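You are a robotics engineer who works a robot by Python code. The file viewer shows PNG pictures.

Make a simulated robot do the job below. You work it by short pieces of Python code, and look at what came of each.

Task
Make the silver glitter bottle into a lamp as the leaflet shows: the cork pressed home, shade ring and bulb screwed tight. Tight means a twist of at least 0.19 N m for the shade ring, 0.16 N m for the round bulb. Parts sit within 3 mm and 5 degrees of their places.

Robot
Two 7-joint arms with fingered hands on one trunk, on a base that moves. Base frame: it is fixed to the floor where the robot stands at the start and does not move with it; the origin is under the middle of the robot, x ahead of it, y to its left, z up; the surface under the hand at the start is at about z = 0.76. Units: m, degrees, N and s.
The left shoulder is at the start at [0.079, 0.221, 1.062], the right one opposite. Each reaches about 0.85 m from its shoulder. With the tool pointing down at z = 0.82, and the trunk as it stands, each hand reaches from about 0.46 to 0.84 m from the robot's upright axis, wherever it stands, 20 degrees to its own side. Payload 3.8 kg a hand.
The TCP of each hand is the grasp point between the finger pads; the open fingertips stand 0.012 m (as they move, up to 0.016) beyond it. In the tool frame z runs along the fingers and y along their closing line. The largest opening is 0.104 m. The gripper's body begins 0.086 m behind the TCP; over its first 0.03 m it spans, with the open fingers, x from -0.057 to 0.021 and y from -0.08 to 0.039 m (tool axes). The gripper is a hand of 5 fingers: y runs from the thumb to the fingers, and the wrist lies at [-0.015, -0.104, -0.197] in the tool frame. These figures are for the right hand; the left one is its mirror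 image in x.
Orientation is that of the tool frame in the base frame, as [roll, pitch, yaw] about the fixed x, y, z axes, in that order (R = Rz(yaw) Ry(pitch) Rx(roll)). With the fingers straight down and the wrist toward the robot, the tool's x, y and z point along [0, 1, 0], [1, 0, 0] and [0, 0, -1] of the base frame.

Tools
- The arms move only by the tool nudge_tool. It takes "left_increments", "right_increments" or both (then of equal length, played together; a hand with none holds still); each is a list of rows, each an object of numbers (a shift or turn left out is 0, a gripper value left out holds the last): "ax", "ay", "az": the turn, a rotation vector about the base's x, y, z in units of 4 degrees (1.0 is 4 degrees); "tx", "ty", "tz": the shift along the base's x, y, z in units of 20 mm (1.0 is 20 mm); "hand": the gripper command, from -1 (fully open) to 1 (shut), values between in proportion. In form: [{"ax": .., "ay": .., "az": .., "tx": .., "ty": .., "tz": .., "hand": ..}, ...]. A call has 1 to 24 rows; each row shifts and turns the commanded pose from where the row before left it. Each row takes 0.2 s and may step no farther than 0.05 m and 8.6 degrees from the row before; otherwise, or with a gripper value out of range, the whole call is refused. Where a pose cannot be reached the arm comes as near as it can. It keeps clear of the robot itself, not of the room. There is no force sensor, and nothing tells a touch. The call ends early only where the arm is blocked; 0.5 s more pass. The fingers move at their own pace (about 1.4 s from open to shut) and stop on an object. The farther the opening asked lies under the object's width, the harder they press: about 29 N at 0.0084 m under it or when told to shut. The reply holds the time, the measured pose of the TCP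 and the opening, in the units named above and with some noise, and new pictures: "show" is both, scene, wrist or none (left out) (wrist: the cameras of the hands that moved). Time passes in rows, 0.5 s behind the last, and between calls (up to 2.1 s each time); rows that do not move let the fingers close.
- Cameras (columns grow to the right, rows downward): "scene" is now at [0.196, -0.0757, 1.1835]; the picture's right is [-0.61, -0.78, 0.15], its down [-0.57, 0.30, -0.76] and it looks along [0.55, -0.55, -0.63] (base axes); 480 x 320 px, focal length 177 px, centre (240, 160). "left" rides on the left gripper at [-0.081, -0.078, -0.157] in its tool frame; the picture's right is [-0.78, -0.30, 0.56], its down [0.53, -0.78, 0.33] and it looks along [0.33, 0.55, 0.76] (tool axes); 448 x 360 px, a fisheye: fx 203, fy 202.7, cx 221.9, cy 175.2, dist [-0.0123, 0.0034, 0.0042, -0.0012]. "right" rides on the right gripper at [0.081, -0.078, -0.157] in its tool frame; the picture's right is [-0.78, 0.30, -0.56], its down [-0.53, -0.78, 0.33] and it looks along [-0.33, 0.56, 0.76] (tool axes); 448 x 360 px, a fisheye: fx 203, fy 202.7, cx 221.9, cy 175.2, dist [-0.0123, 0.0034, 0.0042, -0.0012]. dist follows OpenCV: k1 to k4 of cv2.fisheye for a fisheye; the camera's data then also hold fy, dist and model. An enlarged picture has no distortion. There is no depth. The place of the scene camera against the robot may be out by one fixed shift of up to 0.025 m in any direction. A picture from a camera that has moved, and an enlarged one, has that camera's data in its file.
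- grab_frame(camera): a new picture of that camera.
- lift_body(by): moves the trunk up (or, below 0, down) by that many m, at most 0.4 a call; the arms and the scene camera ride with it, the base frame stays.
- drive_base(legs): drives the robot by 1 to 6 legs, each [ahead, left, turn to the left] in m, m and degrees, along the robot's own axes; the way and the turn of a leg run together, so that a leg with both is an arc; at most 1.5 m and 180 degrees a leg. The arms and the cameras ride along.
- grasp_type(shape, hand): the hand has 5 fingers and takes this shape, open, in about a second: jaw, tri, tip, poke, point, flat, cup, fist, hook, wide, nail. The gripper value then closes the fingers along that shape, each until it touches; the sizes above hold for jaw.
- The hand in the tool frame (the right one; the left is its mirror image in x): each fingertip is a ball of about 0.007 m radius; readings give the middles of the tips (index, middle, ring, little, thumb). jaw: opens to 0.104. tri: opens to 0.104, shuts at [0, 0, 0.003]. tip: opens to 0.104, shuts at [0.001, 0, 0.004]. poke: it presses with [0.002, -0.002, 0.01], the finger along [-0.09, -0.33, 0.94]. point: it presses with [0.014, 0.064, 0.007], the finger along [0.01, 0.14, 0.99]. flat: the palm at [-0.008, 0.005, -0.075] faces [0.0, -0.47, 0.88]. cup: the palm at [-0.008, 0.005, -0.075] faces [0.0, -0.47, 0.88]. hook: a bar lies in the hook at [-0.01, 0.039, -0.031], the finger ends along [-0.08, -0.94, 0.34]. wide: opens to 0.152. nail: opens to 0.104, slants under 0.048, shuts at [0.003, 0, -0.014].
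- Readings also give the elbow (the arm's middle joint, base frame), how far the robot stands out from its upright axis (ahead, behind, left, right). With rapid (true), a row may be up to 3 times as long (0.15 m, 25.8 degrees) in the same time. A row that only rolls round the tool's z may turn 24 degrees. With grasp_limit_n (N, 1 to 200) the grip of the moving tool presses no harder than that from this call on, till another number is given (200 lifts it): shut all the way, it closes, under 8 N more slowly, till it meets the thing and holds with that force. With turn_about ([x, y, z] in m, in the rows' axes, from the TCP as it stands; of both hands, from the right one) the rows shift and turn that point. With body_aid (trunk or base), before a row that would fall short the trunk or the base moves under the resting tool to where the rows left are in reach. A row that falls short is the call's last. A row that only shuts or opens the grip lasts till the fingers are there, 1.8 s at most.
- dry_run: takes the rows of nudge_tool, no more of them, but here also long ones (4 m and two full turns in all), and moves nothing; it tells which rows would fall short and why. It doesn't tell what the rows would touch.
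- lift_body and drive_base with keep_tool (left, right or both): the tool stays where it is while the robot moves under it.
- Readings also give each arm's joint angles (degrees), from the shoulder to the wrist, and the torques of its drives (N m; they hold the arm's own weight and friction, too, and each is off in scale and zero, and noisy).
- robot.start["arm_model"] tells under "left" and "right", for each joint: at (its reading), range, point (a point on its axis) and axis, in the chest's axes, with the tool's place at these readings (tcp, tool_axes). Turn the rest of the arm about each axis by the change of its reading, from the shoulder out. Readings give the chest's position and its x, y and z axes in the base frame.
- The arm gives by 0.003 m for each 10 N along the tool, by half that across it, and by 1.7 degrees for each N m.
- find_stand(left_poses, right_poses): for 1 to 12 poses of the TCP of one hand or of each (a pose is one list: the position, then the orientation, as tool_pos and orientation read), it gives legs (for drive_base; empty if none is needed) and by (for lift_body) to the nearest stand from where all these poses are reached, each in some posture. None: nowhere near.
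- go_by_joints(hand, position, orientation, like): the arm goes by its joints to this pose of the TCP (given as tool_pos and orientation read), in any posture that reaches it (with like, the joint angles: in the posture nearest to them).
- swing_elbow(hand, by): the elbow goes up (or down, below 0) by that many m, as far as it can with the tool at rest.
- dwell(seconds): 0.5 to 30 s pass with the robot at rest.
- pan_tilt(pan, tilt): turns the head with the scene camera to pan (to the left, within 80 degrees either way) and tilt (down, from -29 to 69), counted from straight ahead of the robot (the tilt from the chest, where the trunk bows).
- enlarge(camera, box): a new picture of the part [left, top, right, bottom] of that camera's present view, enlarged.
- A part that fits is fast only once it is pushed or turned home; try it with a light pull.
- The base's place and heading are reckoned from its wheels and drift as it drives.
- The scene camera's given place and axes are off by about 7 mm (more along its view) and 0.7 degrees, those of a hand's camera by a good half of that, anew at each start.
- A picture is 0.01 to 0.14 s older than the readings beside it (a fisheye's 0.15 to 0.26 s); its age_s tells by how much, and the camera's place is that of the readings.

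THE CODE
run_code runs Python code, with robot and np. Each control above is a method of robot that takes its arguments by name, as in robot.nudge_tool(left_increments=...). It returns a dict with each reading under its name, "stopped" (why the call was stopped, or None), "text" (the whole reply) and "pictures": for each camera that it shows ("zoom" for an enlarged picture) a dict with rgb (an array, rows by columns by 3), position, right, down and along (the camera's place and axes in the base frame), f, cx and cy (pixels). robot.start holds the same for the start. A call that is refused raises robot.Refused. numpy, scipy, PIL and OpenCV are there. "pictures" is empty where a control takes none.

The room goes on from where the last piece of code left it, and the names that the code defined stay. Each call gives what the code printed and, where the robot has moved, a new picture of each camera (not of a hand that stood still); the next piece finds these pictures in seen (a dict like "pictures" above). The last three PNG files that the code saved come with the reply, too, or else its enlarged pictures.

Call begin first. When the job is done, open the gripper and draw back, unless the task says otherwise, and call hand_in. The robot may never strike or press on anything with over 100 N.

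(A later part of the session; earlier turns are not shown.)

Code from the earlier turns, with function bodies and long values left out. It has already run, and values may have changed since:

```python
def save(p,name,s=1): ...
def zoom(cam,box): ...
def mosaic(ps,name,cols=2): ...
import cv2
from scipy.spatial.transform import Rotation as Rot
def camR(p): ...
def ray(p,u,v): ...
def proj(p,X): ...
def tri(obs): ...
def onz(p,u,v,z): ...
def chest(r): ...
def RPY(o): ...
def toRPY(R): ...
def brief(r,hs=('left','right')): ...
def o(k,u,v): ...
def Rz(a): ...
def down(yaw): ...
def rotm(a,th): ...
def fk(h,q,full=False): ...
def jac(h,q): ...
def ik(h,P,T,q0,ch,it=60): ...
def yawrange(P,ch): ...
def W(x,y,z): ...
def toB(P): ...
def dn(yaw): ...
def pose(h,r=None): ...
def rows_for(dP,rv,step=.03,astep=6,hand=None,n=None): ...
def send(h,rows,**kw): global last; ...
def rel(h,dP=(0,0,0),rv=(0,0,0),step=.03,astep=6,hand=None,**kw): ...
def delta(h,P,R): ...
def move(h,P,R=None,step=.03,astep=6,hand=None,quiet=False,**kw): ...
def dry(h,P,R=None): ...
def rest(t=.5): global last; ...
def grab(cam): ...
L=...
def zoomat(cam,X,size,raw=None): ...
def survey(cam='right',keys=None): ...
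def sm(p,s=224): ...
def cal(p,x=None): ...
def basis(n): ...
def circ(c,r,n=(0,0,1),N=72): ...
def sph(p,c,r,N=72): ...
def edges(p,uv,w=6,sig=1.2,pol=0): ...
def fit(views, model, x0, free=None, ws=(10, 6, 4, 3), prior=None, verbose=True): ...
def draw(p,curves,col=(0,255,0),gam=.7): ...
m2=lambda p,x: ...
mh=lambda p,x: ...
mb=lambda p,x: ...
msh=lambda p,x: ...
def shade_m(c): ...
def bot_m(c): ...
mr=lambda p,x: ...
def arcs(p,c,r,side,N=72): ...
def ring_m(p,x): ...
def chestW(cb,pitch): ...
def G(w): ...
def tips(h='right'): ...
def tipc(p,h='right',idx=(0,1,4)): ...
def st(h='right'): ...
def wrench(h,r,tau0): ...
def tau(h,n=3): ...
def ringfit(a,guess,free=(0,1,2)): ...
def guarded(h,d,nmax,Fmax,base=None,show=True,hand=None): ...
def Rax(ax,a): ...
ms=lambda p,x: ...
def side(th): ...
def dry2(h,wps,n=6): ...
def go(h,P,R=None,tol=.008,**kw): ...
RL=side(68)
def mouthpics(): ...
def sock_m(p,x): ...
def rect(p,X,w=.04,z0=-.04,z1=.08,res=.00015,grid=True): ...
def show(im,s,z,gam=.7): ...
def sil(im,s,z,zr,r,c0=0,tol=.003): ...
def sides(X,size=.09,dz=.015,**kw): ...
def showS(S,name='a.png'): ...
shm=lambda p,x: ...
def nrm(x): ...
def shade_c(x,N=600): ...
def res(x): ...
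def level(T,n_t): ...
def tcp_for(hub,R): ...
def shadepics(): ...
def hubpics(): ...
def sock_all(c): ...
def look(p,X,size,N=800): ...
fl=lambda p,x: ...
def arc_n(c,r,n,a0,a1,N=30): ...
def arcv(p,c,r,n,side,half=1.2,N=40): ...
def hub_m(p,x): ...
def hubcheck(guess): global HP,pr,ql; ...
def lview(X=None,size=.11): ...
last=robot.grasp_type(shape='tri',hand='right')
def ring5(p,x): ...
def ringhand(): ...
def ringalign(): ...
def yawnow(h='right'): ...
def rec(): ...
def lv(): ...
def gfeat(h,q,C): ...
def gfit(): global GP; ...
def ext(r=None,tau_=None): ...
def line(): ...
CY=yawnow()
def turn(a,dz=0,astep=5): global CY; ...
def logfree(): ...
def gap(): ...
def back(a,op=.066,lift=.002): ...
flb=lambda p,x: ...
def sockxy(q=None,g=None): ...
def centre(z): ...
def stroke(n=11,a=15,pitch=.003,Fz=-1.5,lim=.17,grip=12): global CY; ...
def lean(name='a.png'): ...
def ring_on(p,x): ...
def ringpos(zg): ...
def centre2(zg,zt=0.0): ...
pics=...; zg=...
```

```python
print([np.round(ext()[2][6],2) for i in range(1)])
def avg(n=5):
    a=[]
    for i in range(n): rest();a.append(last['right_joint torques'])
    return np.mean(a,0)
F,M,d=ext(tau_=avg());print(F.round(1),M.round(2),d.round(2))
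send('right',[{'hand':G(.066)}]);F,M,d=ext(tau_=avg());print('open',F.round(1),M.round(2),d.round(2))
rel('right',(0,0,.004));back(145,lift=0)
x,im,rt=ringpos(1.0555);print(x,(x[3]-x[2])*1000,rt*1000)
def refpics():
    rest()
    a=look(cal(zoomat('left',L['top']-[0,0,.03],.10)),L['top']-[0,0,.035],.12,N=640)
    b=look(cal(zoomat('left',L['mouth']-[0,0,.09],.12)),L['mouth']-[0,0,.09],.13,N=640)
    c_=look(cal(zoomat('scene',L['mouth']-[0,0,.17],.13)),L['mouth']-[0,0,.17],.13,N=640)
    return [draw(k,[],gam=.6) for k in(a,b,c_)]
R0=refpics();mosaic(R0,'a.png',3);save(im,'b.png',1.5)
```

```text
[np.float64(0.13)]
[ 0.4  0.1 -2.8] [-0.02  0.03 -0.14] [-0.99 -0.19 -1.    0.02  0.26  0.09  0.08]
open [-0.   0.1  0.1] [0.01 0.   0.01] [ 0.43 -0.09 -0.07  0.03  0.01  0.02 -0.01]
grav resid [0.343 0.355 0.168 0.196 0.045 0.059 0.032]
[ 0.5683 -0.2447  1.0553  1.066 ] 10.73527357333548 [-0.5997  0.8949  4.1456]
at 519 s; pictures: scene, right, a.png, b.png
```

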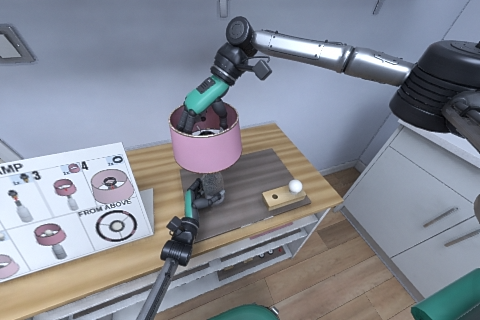

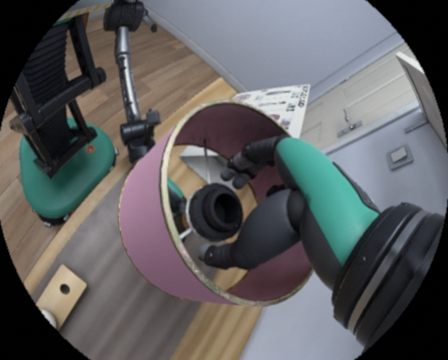

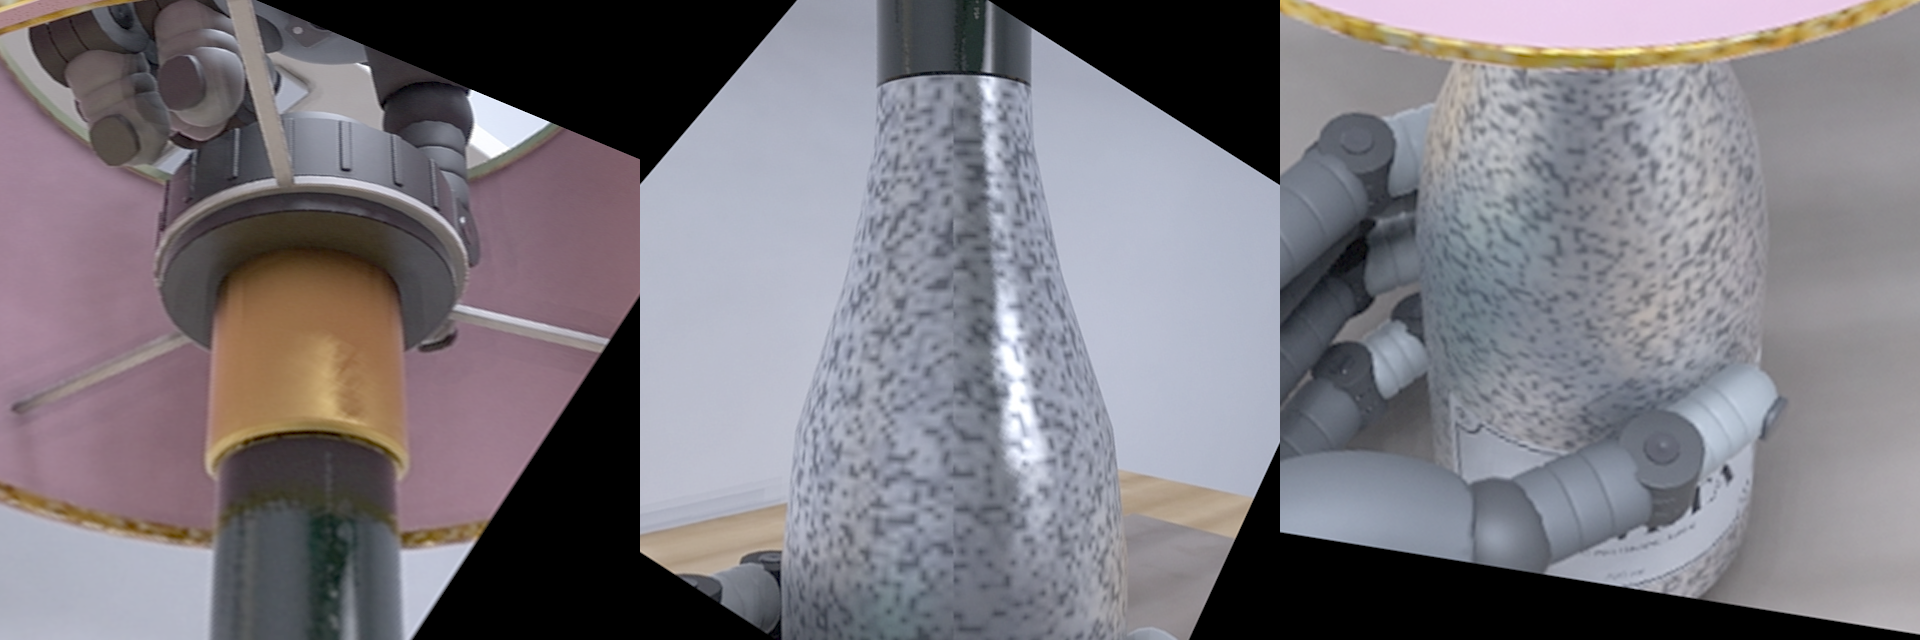

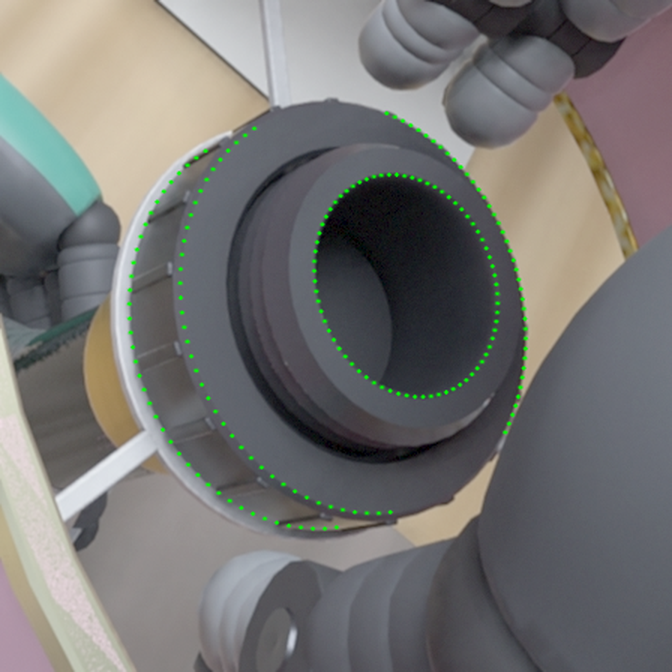

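```python
P,T=pose('right');rel('right',T@(rt-[0,0,.0008]),step=.004)
b0=avg(8);d0=ext(tau_=b0)[2];print('free resid',d0.round(2))
def meas(n=6):
    t=avg(n);F,M,d=ext(tau_=t-d0);print('yaw %.1f lag %.2f'%(yawnow(),yawnow()-CY),'F',F.round(1),'M',M.round(2),'d7 %.3f'%d[6],'w',last['right_width'],[k[0] for k in np.array(last['right_fingertips'])[[0,1,4]].tolist()]);return F,M,d
def rp(): return draw(look(cal(zoomat('left',L['top']-[0,0,.02],.08)),L['top']-[0,0,.022],.09,N=480),[],gam=.55)
send('right',[{'hand':1}],grasp_limit_n=14);meas();pics=[rp()]
for i in range(5):
    turn(-5);F,M,d=meas();pics.append(rp())
    if M[2]<-.33:break
mosaic(pics,'a.png',3);R1=refpics();mosaic(R1,'b.png',3)
```

```text
free resid [ 0.05  0.11 -0.04  0.07 -0.01  0.01 -0.01]
yaw 99.9 lag -0.20 F [ 0.   0.2 -0. ] M [0.   0.01 0.01] d7 -0.000 w 0.0472 [0.0092, -0.0081, 0.0005]
yaw 95.4 lag 0.30 F [-0.3 -0.3 -0.8] M [-0.03  0.01 -0.15] d7 0.115 w 0.0468 [0.0092, -0.0089, 0.0002]
yaw 90.3 lag 0.20 F [ 0.4 -0.6  1.3] M [-0.01  0.01 -0.13] d7 0.089 w 0.0468 [0.0092, -0.0089, 0.0009]
yaw 85.4 lag 0.30 F [ 0.2 -1.  -0. ] M [-0.01  0.03 -0.11] d7 0.076 w 0.0468 [0.0092, -0.0089, -0.0002]
yaw 80.1 lag -0.00 F [-0.1 -0.4  1.3] M [-0.03  0.01 -0.13] d7 0.107 w 0.047 [0.0092, -0.0072, -0.0001]
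yaw 75.7 lag 0.60 F [ 0.4 -0.5 -0.8] M [-0.    0.03 -0.14] d7 0.091 w 0.047 [0.0085, -0.0084, 0.0011]
at 547 s; pictures: scene, right, a.png, b.png
```

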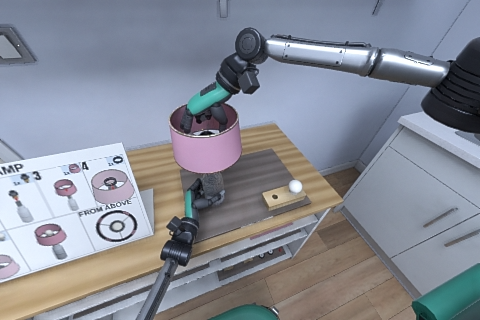

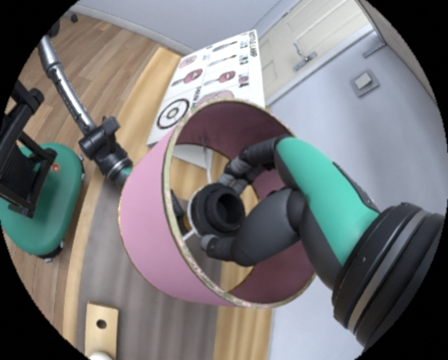

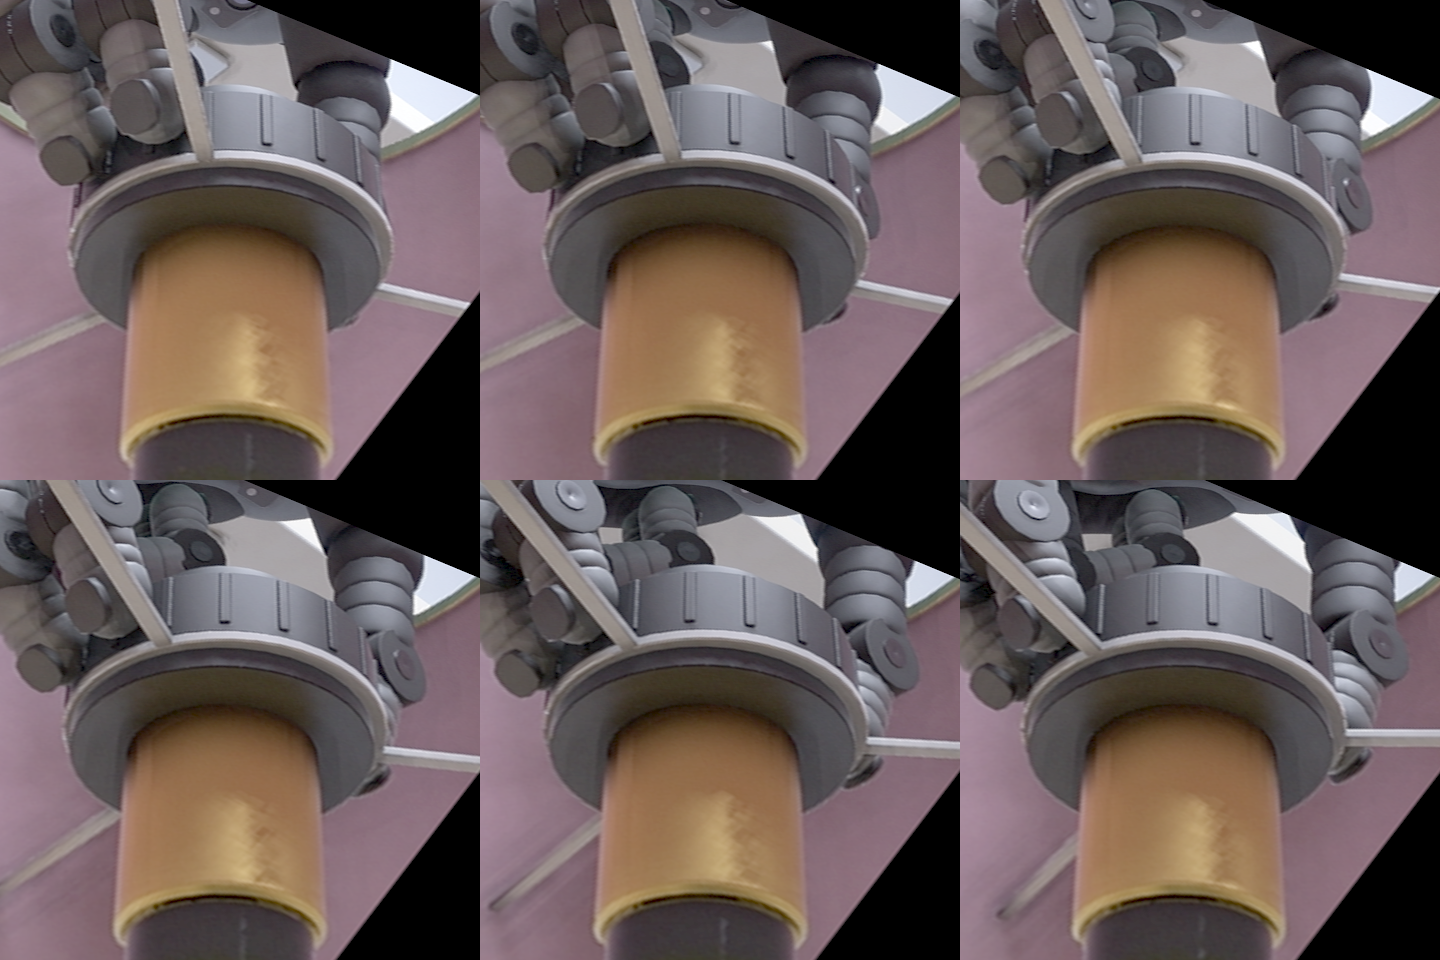

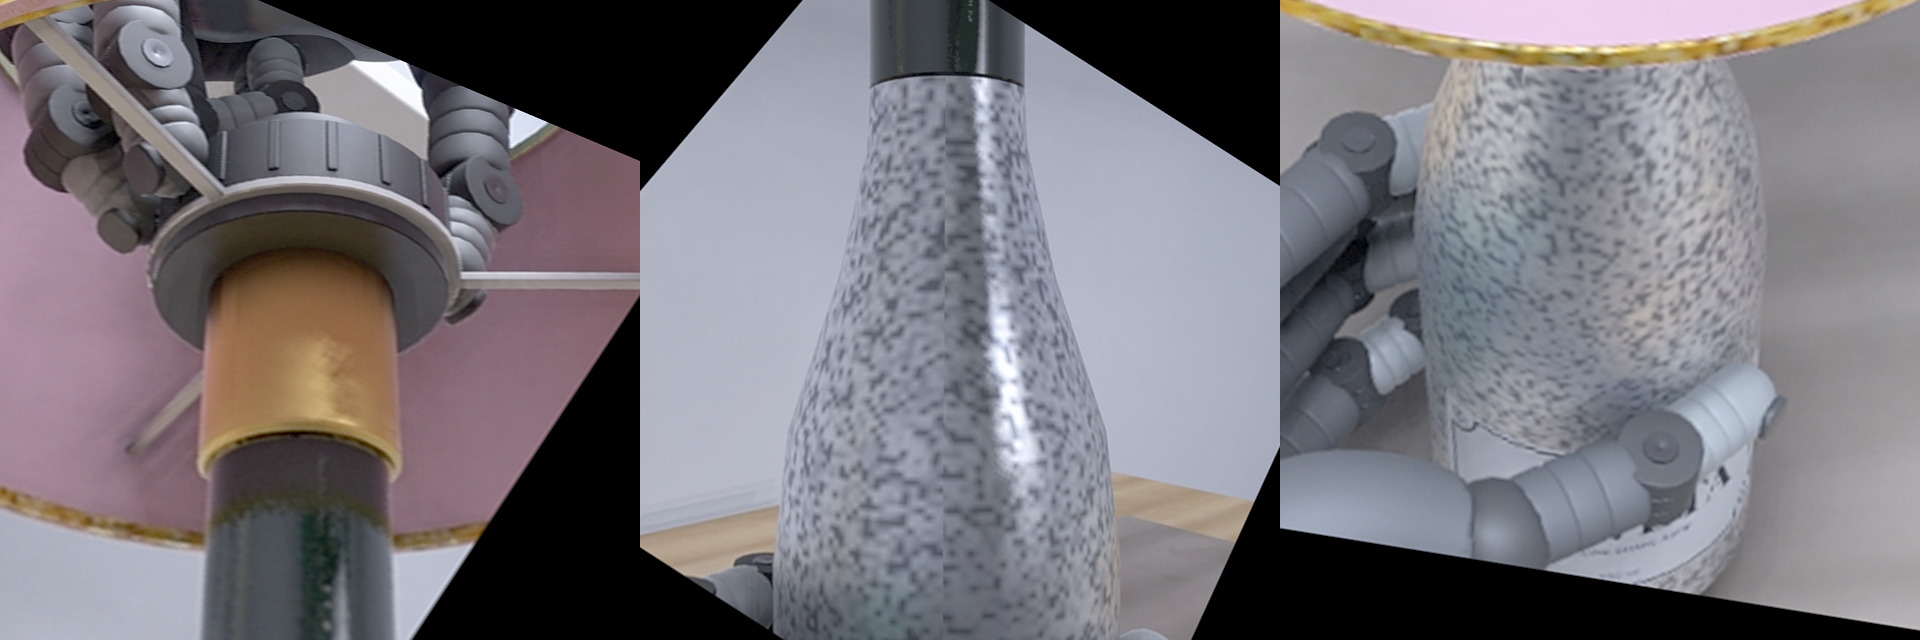

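```python
turn(1.0);P,T=pose('right');print(P)
x,im,rt=ringpos(1.0553);print(x,(x[3]-x[2])*1000,rt*1000)
AX=np.r_[x[:2],0]
def sideup(th,up): return side(th)@Rot.from_euler('y',-up,degrees=True).as_matrix()
for th in(60,68,75):
    RC=sideup(th,25);COL=np.r_[AX[:2],1.020];print(th,RC[:,2],RC[:,0])
    dry2('left',[(pose('left')[0]-.07*RL[:,2],RL),(COL-.10*RC[:,2],RC),(COL+.003*RC[:,2],RC)])
    q,e,m=ik('left',COL,RC,last['left_joint angles'],chest(last),100);pts=fk('left',q,True)[2]@chest(last)[1].T+chest(last)[0];print(q.round(),e,toB(pts[3]),toB(pts[5]))
```

```text
[ 0.5671 -0.2456  1.0562]
[ 0.5682 -0.2438  1.0548  1.0654] 10.63933118530569 [0.0016 2.0606 1.409 ]
60 [ 0.1822 -0.8878  0.4226] [ 0.085  -0.414  -0.9063]
every row is in reach
left fingertips at the last pose, as now bent (base frame): [[0.603, -0.24, 1.03], [0.606, -0.247, 1.013], [0.607, -0.25, 0.998], [0.606, -0.246, 0.979], [0.531, -0.257, 1.024]]
[ 12.   7. -46.  91.  63.  31.  49.] 1.1857187100668868e-16 [0.0942 0.2368 0.9454] [0.3264 0.0042 0.923 ]
68 [ 0.0569 -0.9045  0.4226] [ 0.0265 -0.4218 -0.9063]
every row is in reach
left fingertips at the last pose, as now bent (base frame): [[0.604, -0.245, 1.03], [0.605, -0.252, 1.013], [0.606, -0.255, 0.998], [0.606, -0.251, 0.979], [0.53, -0.251, 1.024]]
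[ 12.   9. -43.  91.  49.  24.  67.] 1.5515838457795457e-16 [0.0968 0.2469 0.9468] [0.3416 0.0278 0.923 ]
75 [-0.0537 -0.9047  0.4226] [-0.0251 -0.4219 -0.9063]
every row is in reach
left fingertips at the last pose, as now bent (base frame): [[0.604, -0.249, 1.03], [0.604, -0.257, 1.013], [0.605, -0.26, 0.998], [0.605, -0.256, 0.979], [0.53, -0.247, 1.024]]
[ 18.  15. -47.  90.  45.  23.  79.] 1.3877787807814457e-17 [0.1206 0.2729 0.9571] [0.3576 0.0466 0.923 ]
at 548 s; pictures: scene, 1029_zoom.png
```

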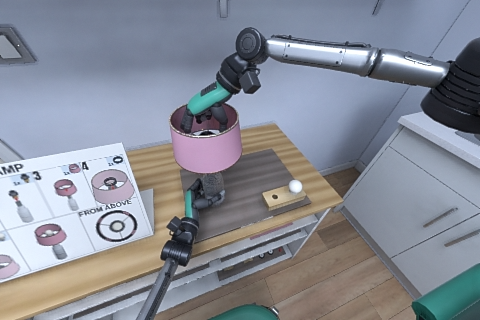

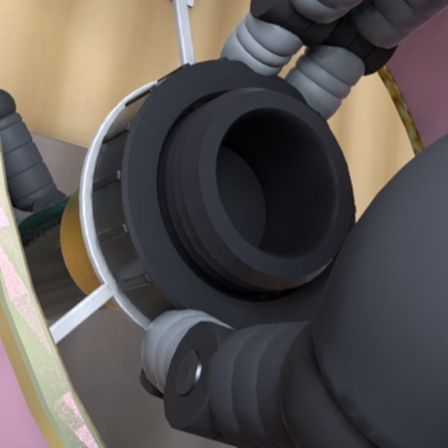

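```python
send('right',[{'hand':G(.066)}])
send('left',[{'hand':G(w)} for w in(.06,.064,.07,.08,.095)]+[{'hand':-1}]);rest(1.5)
x,im,rt=ringpos(1.0553);print(x,(x[3]-x[2])*1000,rt*1000);AX=np.r_[x[:2],0]
P,T=pose('right');rel('right',T@(rt-[0,0,.0005]),step=.004)
send('right',[{'hand':1}],grasp_limit_n=7);rest(1);st();print(ext(tau_=avg(3)-d0)[:2])
RC=sideup(66,25);COL=np.r_[AX[:2],1.020]
go('left',pose('left')[0]-.07*RL[:,2],RL,step=.012)
go('left',COL-.11*RC[:,2]-[0,0,.01],RC,step=.012,astep=3)
send('left',[{'hand':G(.058)}]);rest();st('left');print(last['left_fingertips'])
mosaic([zoomat('left',COL,.22),zoomat('scene',COL-[0,0,.03],.36)],'a.png')
```

```text
[ 0.5679 -0.2442  1.0554  1.066 ] 10.57941673406182 [0.354  0.1281 1.0566]
[0.5678, -0.2443, 1.0563] [179.6, -0.1, 147.7] w 0.0483 tau [16.13, 0.64, 7.69, -1.99, 0.28, 0.52, -0.12]
(array([ 0.2975, -0.2924, -0.5122]), array([-0.0077, -0.0088, -0.0085]))
left err mm [-1.4953  0.1619 -0.8   ] deg [-0.0366 -0.0931  0.1   ] q [-1.2, 9.5, -28.7, 85.5, -5.6, 13.3, 101.5] chest [0.1111, 0.0055, 1.2339]
left err mm [ 1.3426  0.4252 -1.188 ] deg [ 0.0953  0.052  -0.0094] q [-6.6, 8.3, -25.0, 95.1, 2.7, 27.5, 106.3] chest [0.1111, 0.0053, 1.2339]
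[0.5569, -0.1453, 0.9643] [0.0, 64.9, -84.4] w 0.0574 tau [6.16, -1.8, 1.4, 7.39, -0.18, 0.97, -0.13]
[[-0.0058, 0.0354, 0.0042], [0.0117, 0.0358, 0.004], [0.0272, 0.0366, -0.0001], [0.0419, 0.0383, -0.0112], [0.0003, -0.037, 0.003]]
at 564 s; pictures: scene, left, a.png
```

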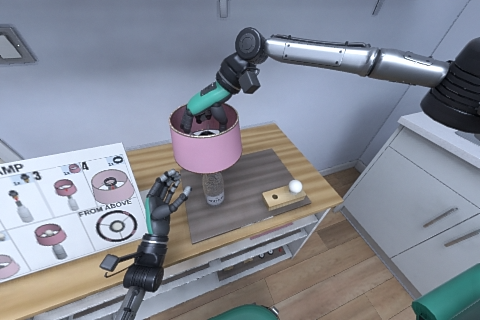

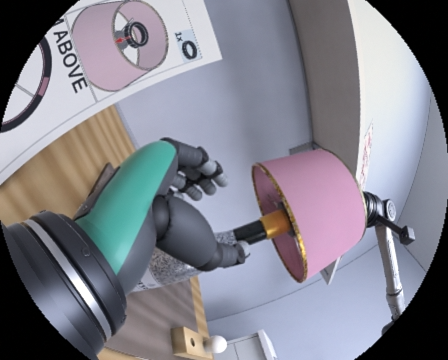

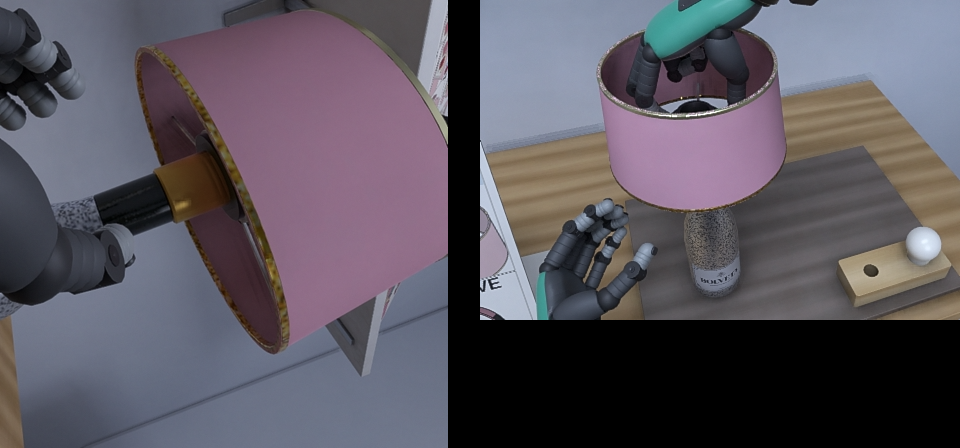

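```python
go('left',COL-.045*RC[:,2]-[0,0,.008],RC,step=.01);print(ext(tau_=avg(2)-d0)[:2])
a=zoomat('left',COL,.16)
go('left',COL+.002*RC[:,2]-[0,0,.006],RC,step=.006);print(ext(tau_=avg(2)-d0)[:2])
b=zoomat('left',COL,.16);b0_=zoomat('left',COL,.26)
mosaic([draw(look(cal(k),COL,.2,N=640),[],gam=.6) for k in(a,b0_)],'a.png');st('left');print(tips('left')-COL)
```

```text
left err mm [-0.4088 -0.3036  0.1822] deg [0.0995 0.0098 0.    ] q [-1.4, 0.7, -27.3, 92.5, 1.8, 22.2, 102.1] chest [0.1111, 0.0051, 1.2339]
(array([ 0.1871, -0.3862, -0.5518]), array([0.0203, 0.0204, 0.0586]))
left err mm [ 0.9479 -1.1968  1.2452] deg [ 0.1906  0.1043 -0.0189] q [3.7, -2.8, -31.0, 89.9, 12.3, 19.1, 90.2] chest [0.1124, 0.0053, 1.2317]
(array([-0.0936, -0.2267, -0.5344]), array([0.0034, 0.0104, 0.0256]))
[0.567, -0.2448, 1.0134] [0.1, 64.9, -84.3] w 0.0578 tau [8.55, -5.77, 0.63, 7.58, -0.33, 0.95, -0.07]
[[ 0.0345  0.0015  0.0005]
 [ 0.0356 -0.0057 -0.0155]
 [ 0.0367 -0.0084 -0.0312]
 [ 0.038  -0.0045 -0.0493]
 [-0.0374 -0.0071 -0.0056]]
at 570 s; pictures: scene, left, a.png
```

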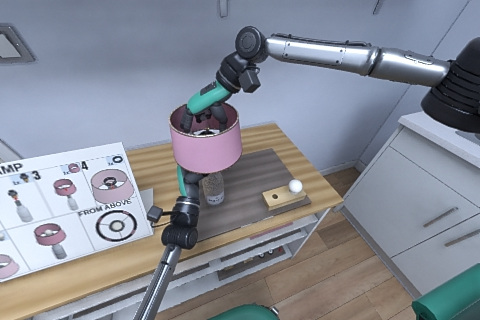

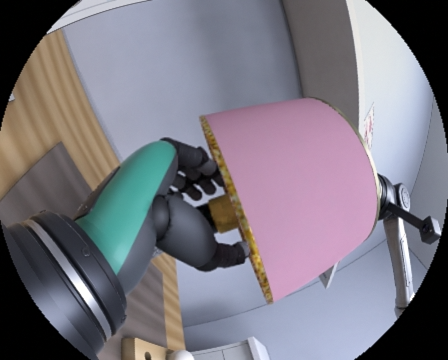

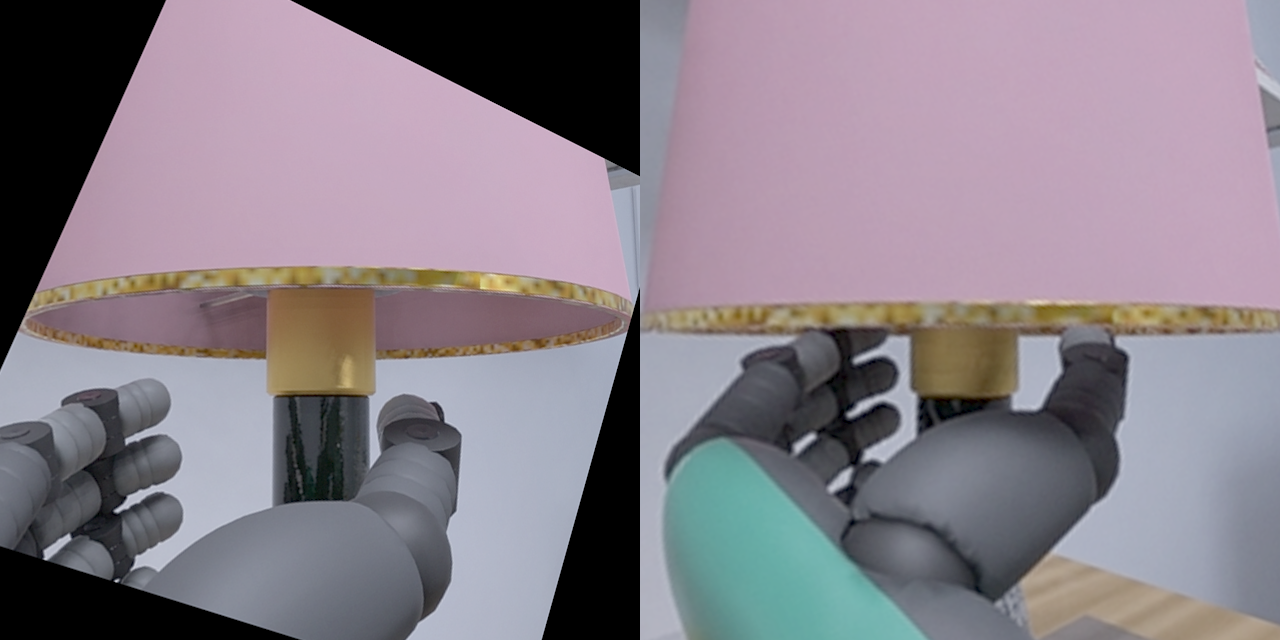

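```python
rel('left',np.array([.001,.0025,.005]),step=.003);print(tips('left')-COL);print(ext(tau_=avg(2)-d0)[:2])
send('left',[{'hand':G(.04)}])
send('left',[{'hand':1}],grasp_limit_n=7);rest(1.5);st('left');print(ext(tau_=avg(2)-d0)[:2])
send('left',[{'hand':1}],grasp_limit_n=25);rest(1.5);st('left');print(ext(tau_=avg(3)-d0)[:2]);print(tips('left')-COL)
save(draw(look(cal(zoomat('left',COL,.2)),COL,.16,N=800),[],gam=.6),'a.png');st()
```

```text
[[ 0.0359  0.0021  0.0051]
 [ 0.037  -0.0051 -0.0109]
 [ 0.0381 -0.0078 -0.0266]
 [ 0.0394 -0.0039 -0.0447]
 [-0.036  -0.0065 -0.001 ]]
(array([ 0.0606, -0.1889, -0.6168]), array([0.0041, 0.0233, 0.0152]))
[0.5686, -0.2444, 1.0179] [0.0, 64.7, -84.3] w 0.0273 tau [9.08, -5.82, 0.8, 7.8, -0.4, 0.96, -0.09]
(array([-0.0244, -0.2913, -0.0912]), array([ 0.0168, -0.0153, -0.0272]))
[0.5687, -0.2441, 1.0196] [0.4, 64.6, -84.0] w 0.0214 tau [8.43, -5.73, 1.07, 8.14, -0.28, 1.0, 0.03]
(array([ 0.4377, -0.5893, -0.4024]), array([-0.0296,  0.0341, -0.0144]))
[[ 0.02    0.0013  0.008 ]
 [ 0.0195 -0.0065 -0.0087]
 [ 0.0151 -0.01   -0.0252]
 [ 0.0183 -0.0049 -0.0447]
 [-0.0219 -0.0046  0.0011]]
[0.568, -0.2444, 1.0561] [179.5, -0.2, 147.7] w 0.0484 tau [16.15, 0.69, 7.8, -2.1, 0.23, 0.47, -0.1]
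at 581 s; pictures: scene, left, a.png
```

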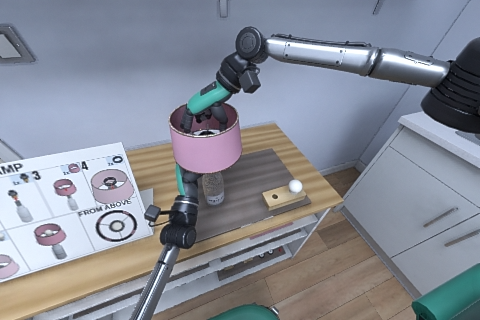

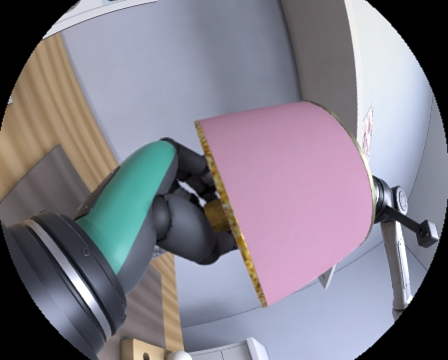

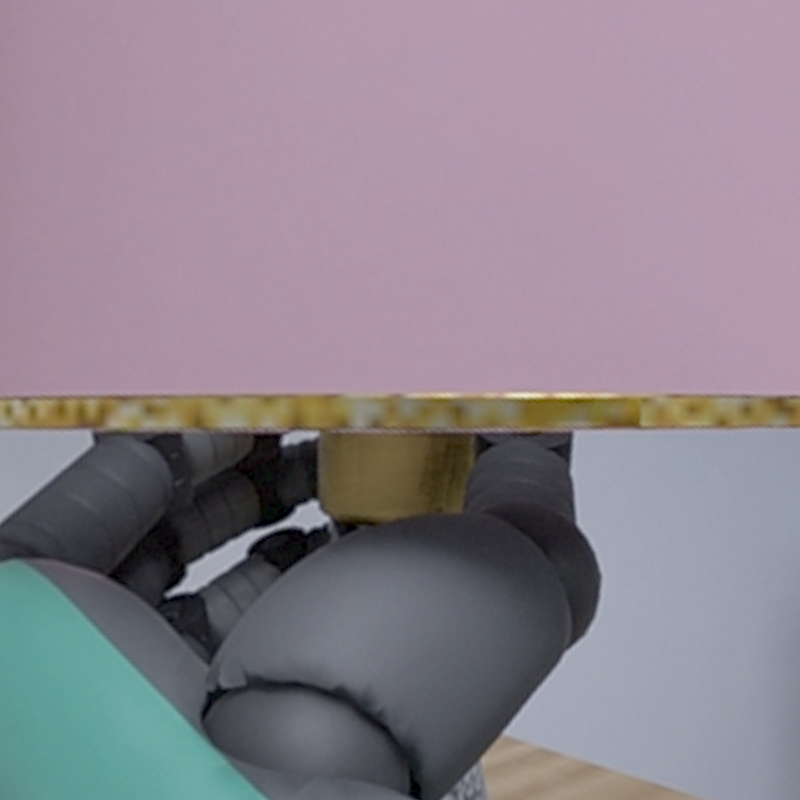

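```python
send('right',[{'hand':1}],grasp_limit_n=15);meas()
def rr(): return draw(zoomat('right',pose('right')[0]-[0,0,.008],.10),[],gam=.55)
pics=[rr()];PL0=pose('left')[0]
for i in range(7):
    turn(-4);F,M,d=meas();pics.append(rr())
    if M[2]<-.32:break
mosaic(pics,'a.png',4);st('left')
```

```text
yaw 75.9 lag -0.20 F [ 0.6 -0.6 -0. ] M [-0.03  0.04  0.02] d7 -0.032 w 0.0468 [0.0094, -0.0096, 0.0001]
yaw 72.5 lag 0.40 F [ 0.4 -0.7 -1. ] M [-0.03  0.07 -0.1 ] d7 0.067 w 0.0463 [0.0092, -0.0079, 0.0009]
yaw 68.3 lag 0.20 F [ 0.2  0.2 -2.5] M [-0.02  0.02 -0.21] d7 0.145 w 0.0455 [0.0092, -0.0084, -0.0002]
yaw 64.8 lag 0.70 F [ 0.4 -0.2 -1.3] M [-0.01  0.06 -0.26] d7 0.203 w 0.0455 [0.0092, -0.0084, 0.0012]
yaw 60.9 lag 0.80 F [ 0.8 -0.9 -0.8] M [-0.03  0.03 -0.31] d7 0.197 w 0.0453 [0.0092, -0.0084, 0.0012]
yaw 57.0 lag 0.90 F [ 1.2 -1.7 -1. ] M [-0.03  0.08 -0.35] d7 0.212 w 0.0451 [0.0077, -0.0084, 0.0003]
[0.5682, -0.2446, 1.019] [0.5, 64.8, -84.2] w 0.0212 tau [7.09, -4.92, 0.92, 7.19, -0.13, 0.88, -0.13]
at 603 s; pictures: scene, right, a.png
```

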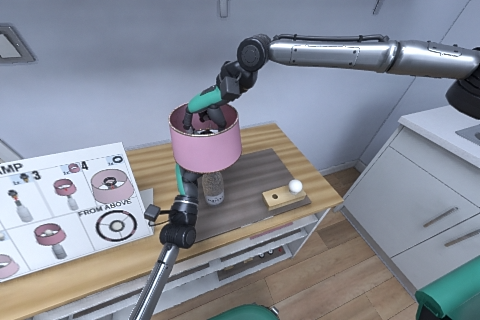

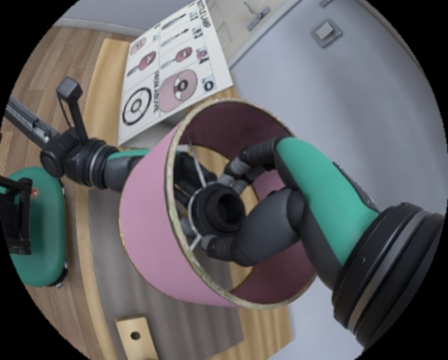

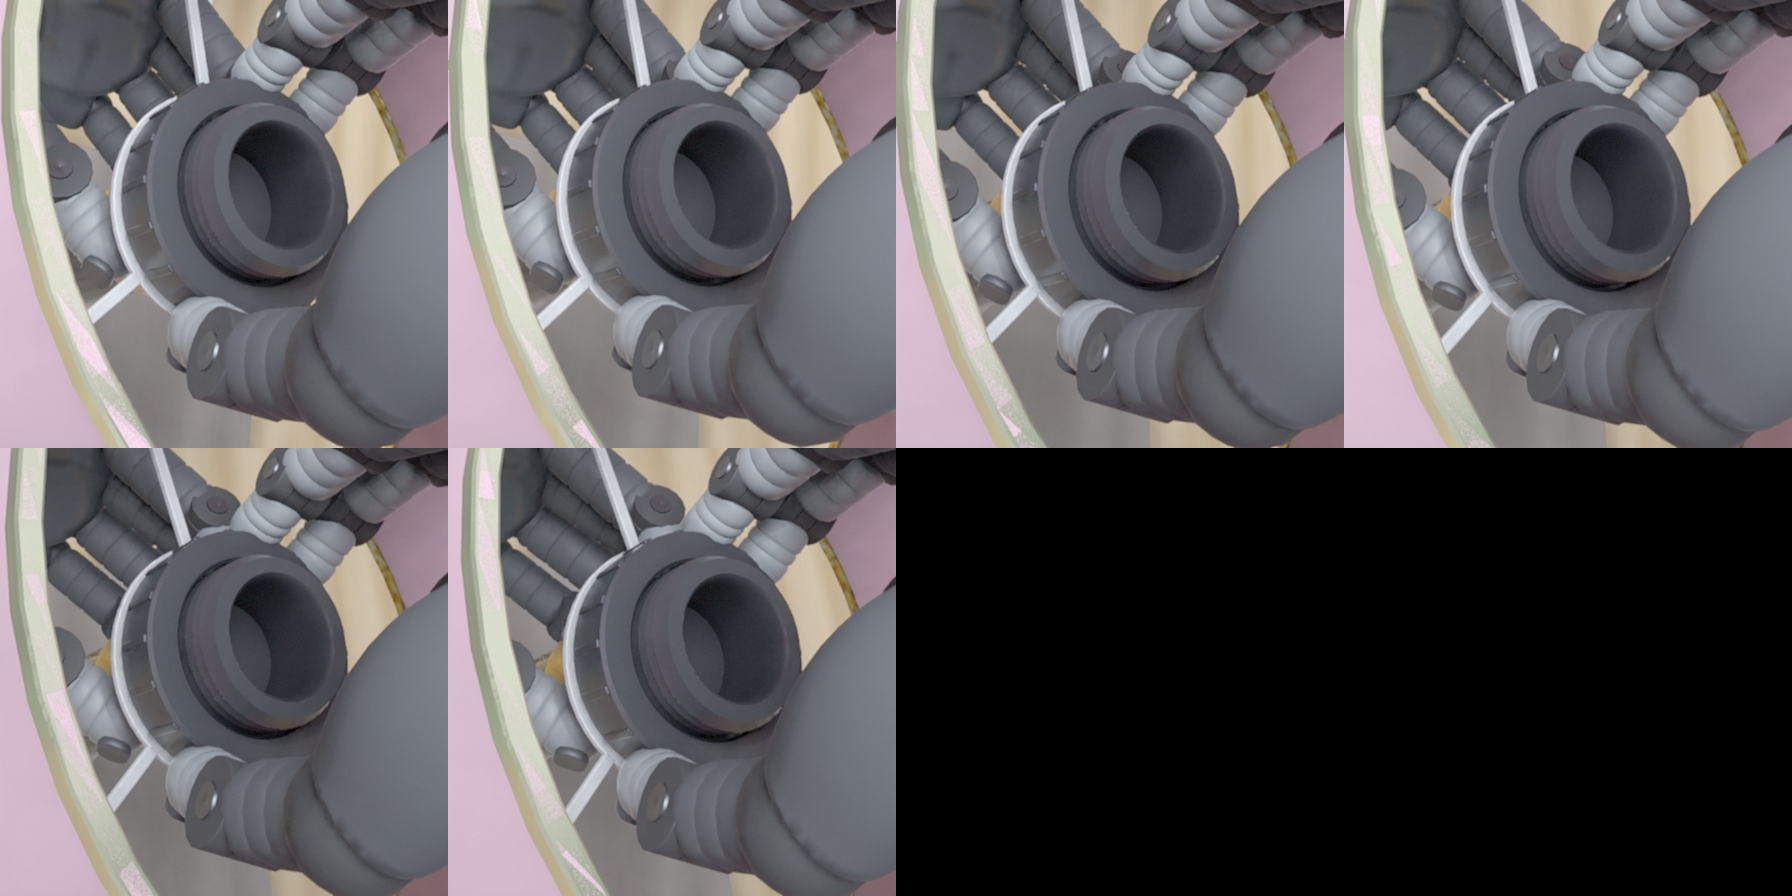

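```python
tl_=avg(8);y1=yawnow()
send('right',[{'hand':G(w)} for w in(.044,.048,.052,.058,.066)]+[{'hand':G(.066)}]);rest(1)
tf_=avg(8);y2=yawnow()
g=gfeat('right',last['right_joint angles'],chest(last)[1])@GP
F,M,d=ext(tau_=g+tl_-tf_);print('loaded - free',F.round(1),M.round(2),d.round(2),'spring back deg',y1-y2)
x,im,rt=ringpos(1.0553);print(x,(x[3]-x[2])*1000,rt*1000);TOP=np.r_[x[:2],1.066]
rel('right',(0,0,.03),step=.008);rest()
a=zoomat('right',TOP-[0,0,.01],.09)
go('right',np.r_[TOP[:2],1.16],dn(55),step=.015)
mosaic([im,draw(a,[],gam=.5)],'a.png');SOCKPIC=a
```

```text
loaded - free [ 0.6 -2.1 -1. ] [-0.02 -0.   -0.36] [-0.24  1.28 -0.71 -1.18 -0.4  -0.21  0.19] spring back deg 0.7999999999999972
[ 0.5675 -0.2441  1.0567  1.0684] 11.708207001433824 [ 1.4578 -0.0883 -2.0153]
right err mm [-1.0753 -0.6113 -1.1   ] deg [-0.0988  0.3004 -0.1003] q [116.2, 48.6, -96.5, 99.8, 109.0, -60.5, -4.4] chest [0.1122, 0.006, 1.229]
at 618 s; pictures: scene, right, a.png
```

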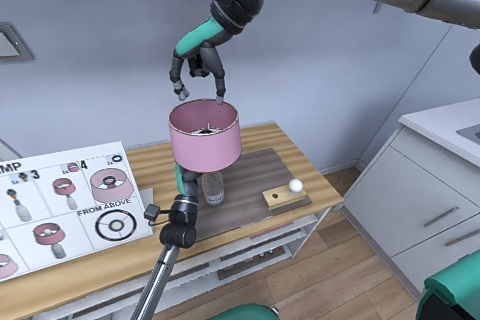

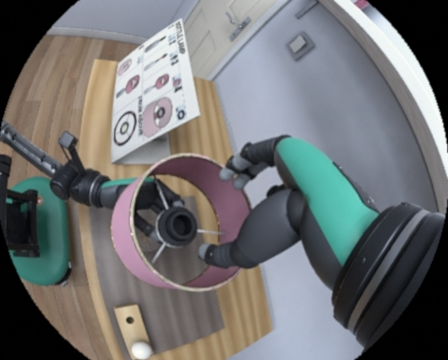

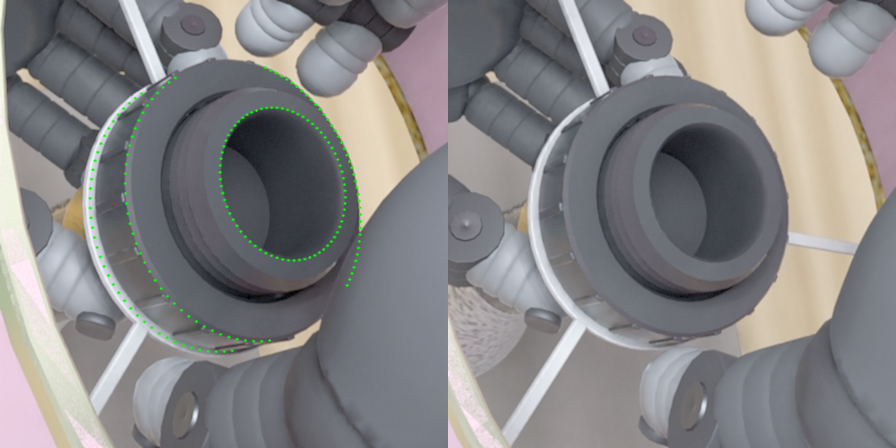

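```python
go('right',W(.46,-.34,1.16),dn(45))
last=robot.swing_elbow(hand='right',by=-.12);brief(last)
go('right',L['bulb']+[0,0,.14],dn(40),hand=G(.064),grasp_limit_n=200)
go('right',L['bulb']+[0,0,.045],dn(40),step=.02);rest()
def bulbfit(g,free=(0,1,2),r=.0235):
    P,T=pose('right');p=cal(zoomat('right',g,.10))
    x=fit([p],mb,np.r_[g,r],free=free,ws=(16,10,6,4,3));print('bulb in tool',(T.T@(x[:3]-P)*1000).round(1));return x,p
x,p=bulbfit(L['bulb']);x2,p=bulbfit(L['bulb'],free=(0,1,3));save(draw(p,mb(p,x2)),'a.png',1.5);st('left')
```

```text
right err mm [0.6623 0.9836 1.    ] deg [ 0.  -0.  -0.2] q [113.6, 82.0, -91.0, 101.7, 111.9, -74.1, -24.4] chest [0.1105, 0.0055, 1.2317]
t 623.2 stopped None chest [0.1118, 0.0052, 1.2332] [0.9456, -0.3193, -0.0627] base [0.1201, 0.0032, -18.4]
left [0.5687, -0.2444, 1.0195] [0.1, 64.8, -84.1] w 0.0207 q [4.3, -1.3, -32.2, 90.8, 18.5, 18.8, 85.4] tau [9.59, -5.05, 0.82, 7.75, -0.16, 1.09, -0.07]
right [0.4486, -0.4655, 1.1589] [-180.0, 0.0, 116.7] w 0.0664 q [46.5, 59.9, -5.7, 101.8, 87.8, -98.5, -20.1] tau [11.79, 8.32, 5.64, 0.98, 0.36, 0.67, -0.1]
right err mm [ 1.8873 -1.8442 -0.498 ] deg [-0.0561 -0.1298 -0.1001] q [-0.6, 53.7, 17.4, 110.5, 77.4, -79.9, -31.0] chest [0.112, 0.0047, 1.2322]
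right err mm [ 0.3873  1.2558 -1.398 ] deg [-0.1497 -0.1661  0.3998] q [-4.2, 47.9, 11.6, 104.0, 72.0, -70.6, -38.9] chest [0.112, 0.0047, 1.2322]
fit [ 0.4091 -0.4832  0.8322  0.0235] med px 0.25 n 72
bulb in tool [ 1.5  1.2 45.1]
fit [ 0.4099 -0.4835  0.8306  0.0237] med px 0.25 n 72
bulb in tool [ 0.8  1.8 46.7]
[0.5686, -0.2445, 1.0194] [0.0, 64.8, -84.1] w 0.0208 tau [9.59, -5.78, 1.38, 8.35, -0.25, 1.2, -0.08]
at 627 s; pictures: scene, right, a.png
```

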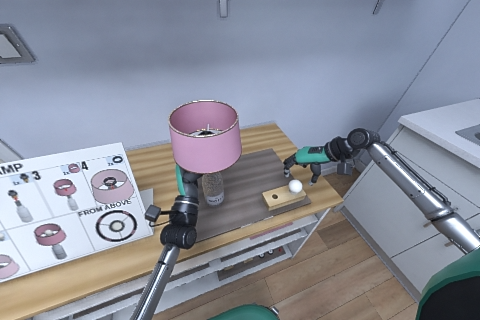

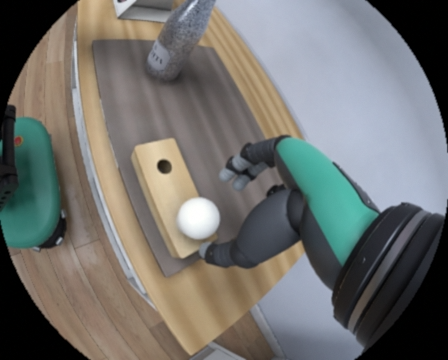

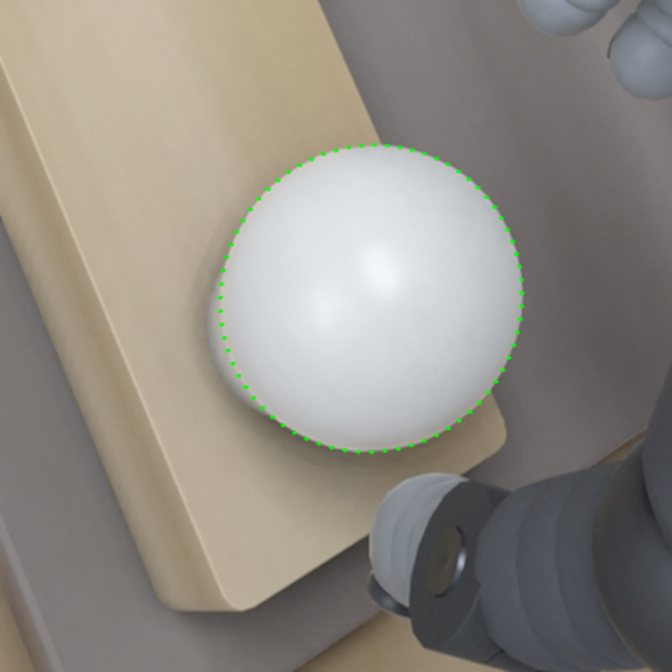

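```python
P,T=pose('right');rel('right',T@np.array([.0011,.0018,0]));rel('right',T@np.array([0,0,.0432]),step=.008);rest()
x,p=bulbfit(np.r_[.4095,-.4833,.8314]);P,T=pose('right');bt=T.T@(x[:3]-P)
rel('right',T@(bt-[0,-.0005,.0025]),step=.003)
t=tau('right',2)
send('right',[{'hand':G(.048)}]);send('right',[{'hand':1}],grasp_limit_n=6);rest(1.5);st();print(wrench('right',last,t))
send('right',[{'hand':1}],grasp_limit_n=12);rest(1);st();print(last['right_fingertips'],wrench('right',last,t))
hit,_=guarded('right',(0,0,.005),4,6,base=t)
rel('right',(0,0,.04),step=.008);rest();P,T=pose('right')
x,p=bulbfit(P);mosaic([draw(p,mb(p,x)+tipc(p)),zoomat('scene',P-[0,0,.03],.17)],'a.png');st()
```

```text
fit [ 0.4086 -0.4837  0.831   0.0235] med px 0.27 n 69
bulb in tool [-0.3 -3.4  3.4]
[0.4105, -0.4857, 0.832] [-179.9, -0.2, 111.2] w 0.0386 tau [8.49, 10.13, 5.52, 4.01, 0.49, 0.47, -0.09]
(array([-0.2266,  0.3317,  0.1508]), array([-0.0569, -0.05  , -0.0418]))
[0.4105, -0.4857, 0.832] [-179.9, -0.2, 111.2] w 0.0384 tau [8.67, 10.17, 5.51, 3.96, 0.5, 0.49, -0.08]
[[0.009, 0.0258, 0.0039], [-0.0086, 0.0256, 0.0043], [-0.0249, -0.0044, -0.0653], [-0.037, -0.0047, -0.0695], [0.0005, -0.0264, 0.0036]] (array([0.1613, 0.1451, 0.0968]), array([-0.0129,  0.0027, -0.0192]))
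0 F [ 0.4 -0.6 -0.4] M [ 0.16 -0.    0.08] [0.4093, -0.4836, 0.8362] [-179.9, -0.2, 111.2] 0.0384
1 F [ 0.3 -0.3  0.9] M [0.09 0.16 0.05] [0.4106, -0.4846, 0.8418] [-179.9, -0.2, 111.2] 0.0384
2 F [-0.2 -0.3 -0.5] M [ 0.15 -0.24  0.03] [0.4096, -0.4827, 0.8481] [-179.9, -0.2, 111.2] 0.0384
3 F [0.3 0.1 0.6] M [-0.1   0.22 -0.07] [0.4103, -0.484, 0.8518] [-179.9, -0.2, 111.2] 0.0384
fit [ 0.4111 -0.4861  0.89    0.0235] med px 0.64 n 51
bulb in tool [-2.9  1.6  2.6]
[0.4086, -0.484, 0.8926] [-179.9, -0.2, 111.2] w 0.0367 tau [8.8, 10.47, 5.87, 3.36, 0.45, 0.54, -0.11]
at 642 s; pictures: scene, right, a.png
```

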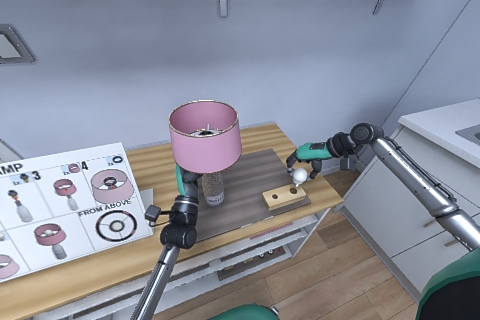

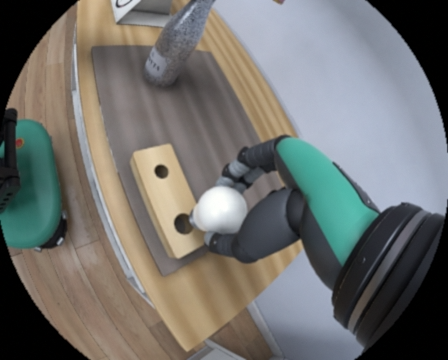

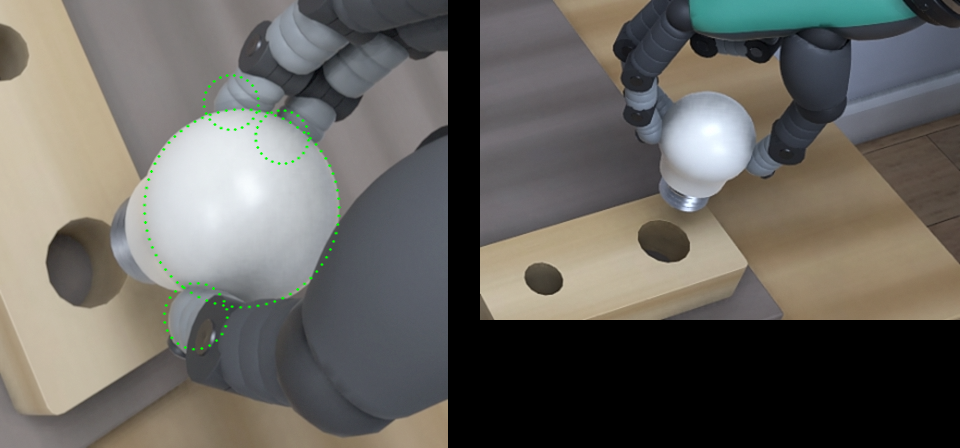

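```python
go('right',W(.43,-.30,1.10),dn(40),step=.02)
BV=[]
for yw in(10,100):
    go('right',W(.43,-.30,1.10),dn(yw),astep=5);rest();P,T=pose('right')
    for cam in('scene','left'):
        z_=zoomat(cam,P-[0,0,.025],.12)
        if z_ is not None: BV.append((yw,cam,P,T,cal(z_),rect(cal(z_),P,w=.035,z0=-.08,z1=.04,res=.00018)))
    BV.append((yw,'right',P,T,cal(zoomat('right',P-[0,0,.015],.10)),None))
mosaic([show(b[5][0],b[5][2],b[5][3],gam=1) for b in BV if b[5]],'a.png',4);print([(b[0],b[1],(b[3].T@b[5][1]).round(2)) for b in BV if b[5]])
```

```text
right err mm [ 0.122   1.3081 -1.6   ] deg [ 0.2034 -0.2421  0.0003] q [25.9, 60.1, 4.0, 117.6, 82.5, -90.6, -10.2] chest [0.112, 0.0062, 1.234]
right err mm [-0.178  -0.1919  1.5   ] deg [ 0.0436  0.2968 -0.1   ] q [22.3, 62.4, 3.6, 128.0, 65.0, -90.7, 23.6] chest [0.1119, 0.006, 1.234]
right err mm [-0.678  -0.8919 -0.2   ] deg [-0.1831  0.1283  0.0998] q [56.9, 59.4, -29.3, 92.2, 109.8, -106.6, -66.7] chest [0.1117, 0.0061, 1.2345]
[(10, 'scene', array([-0.63, -0.78, -0.01])), (10, 'left', array([-0.02, -1.  , -0.01])), (100, 'scene', array([ 0.77, -0.63, -0.  ])), (100, 'left', array([ 1.  , -0.02, -0.  ]))]
at 652 s; pictures: scene, right, a.png
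```

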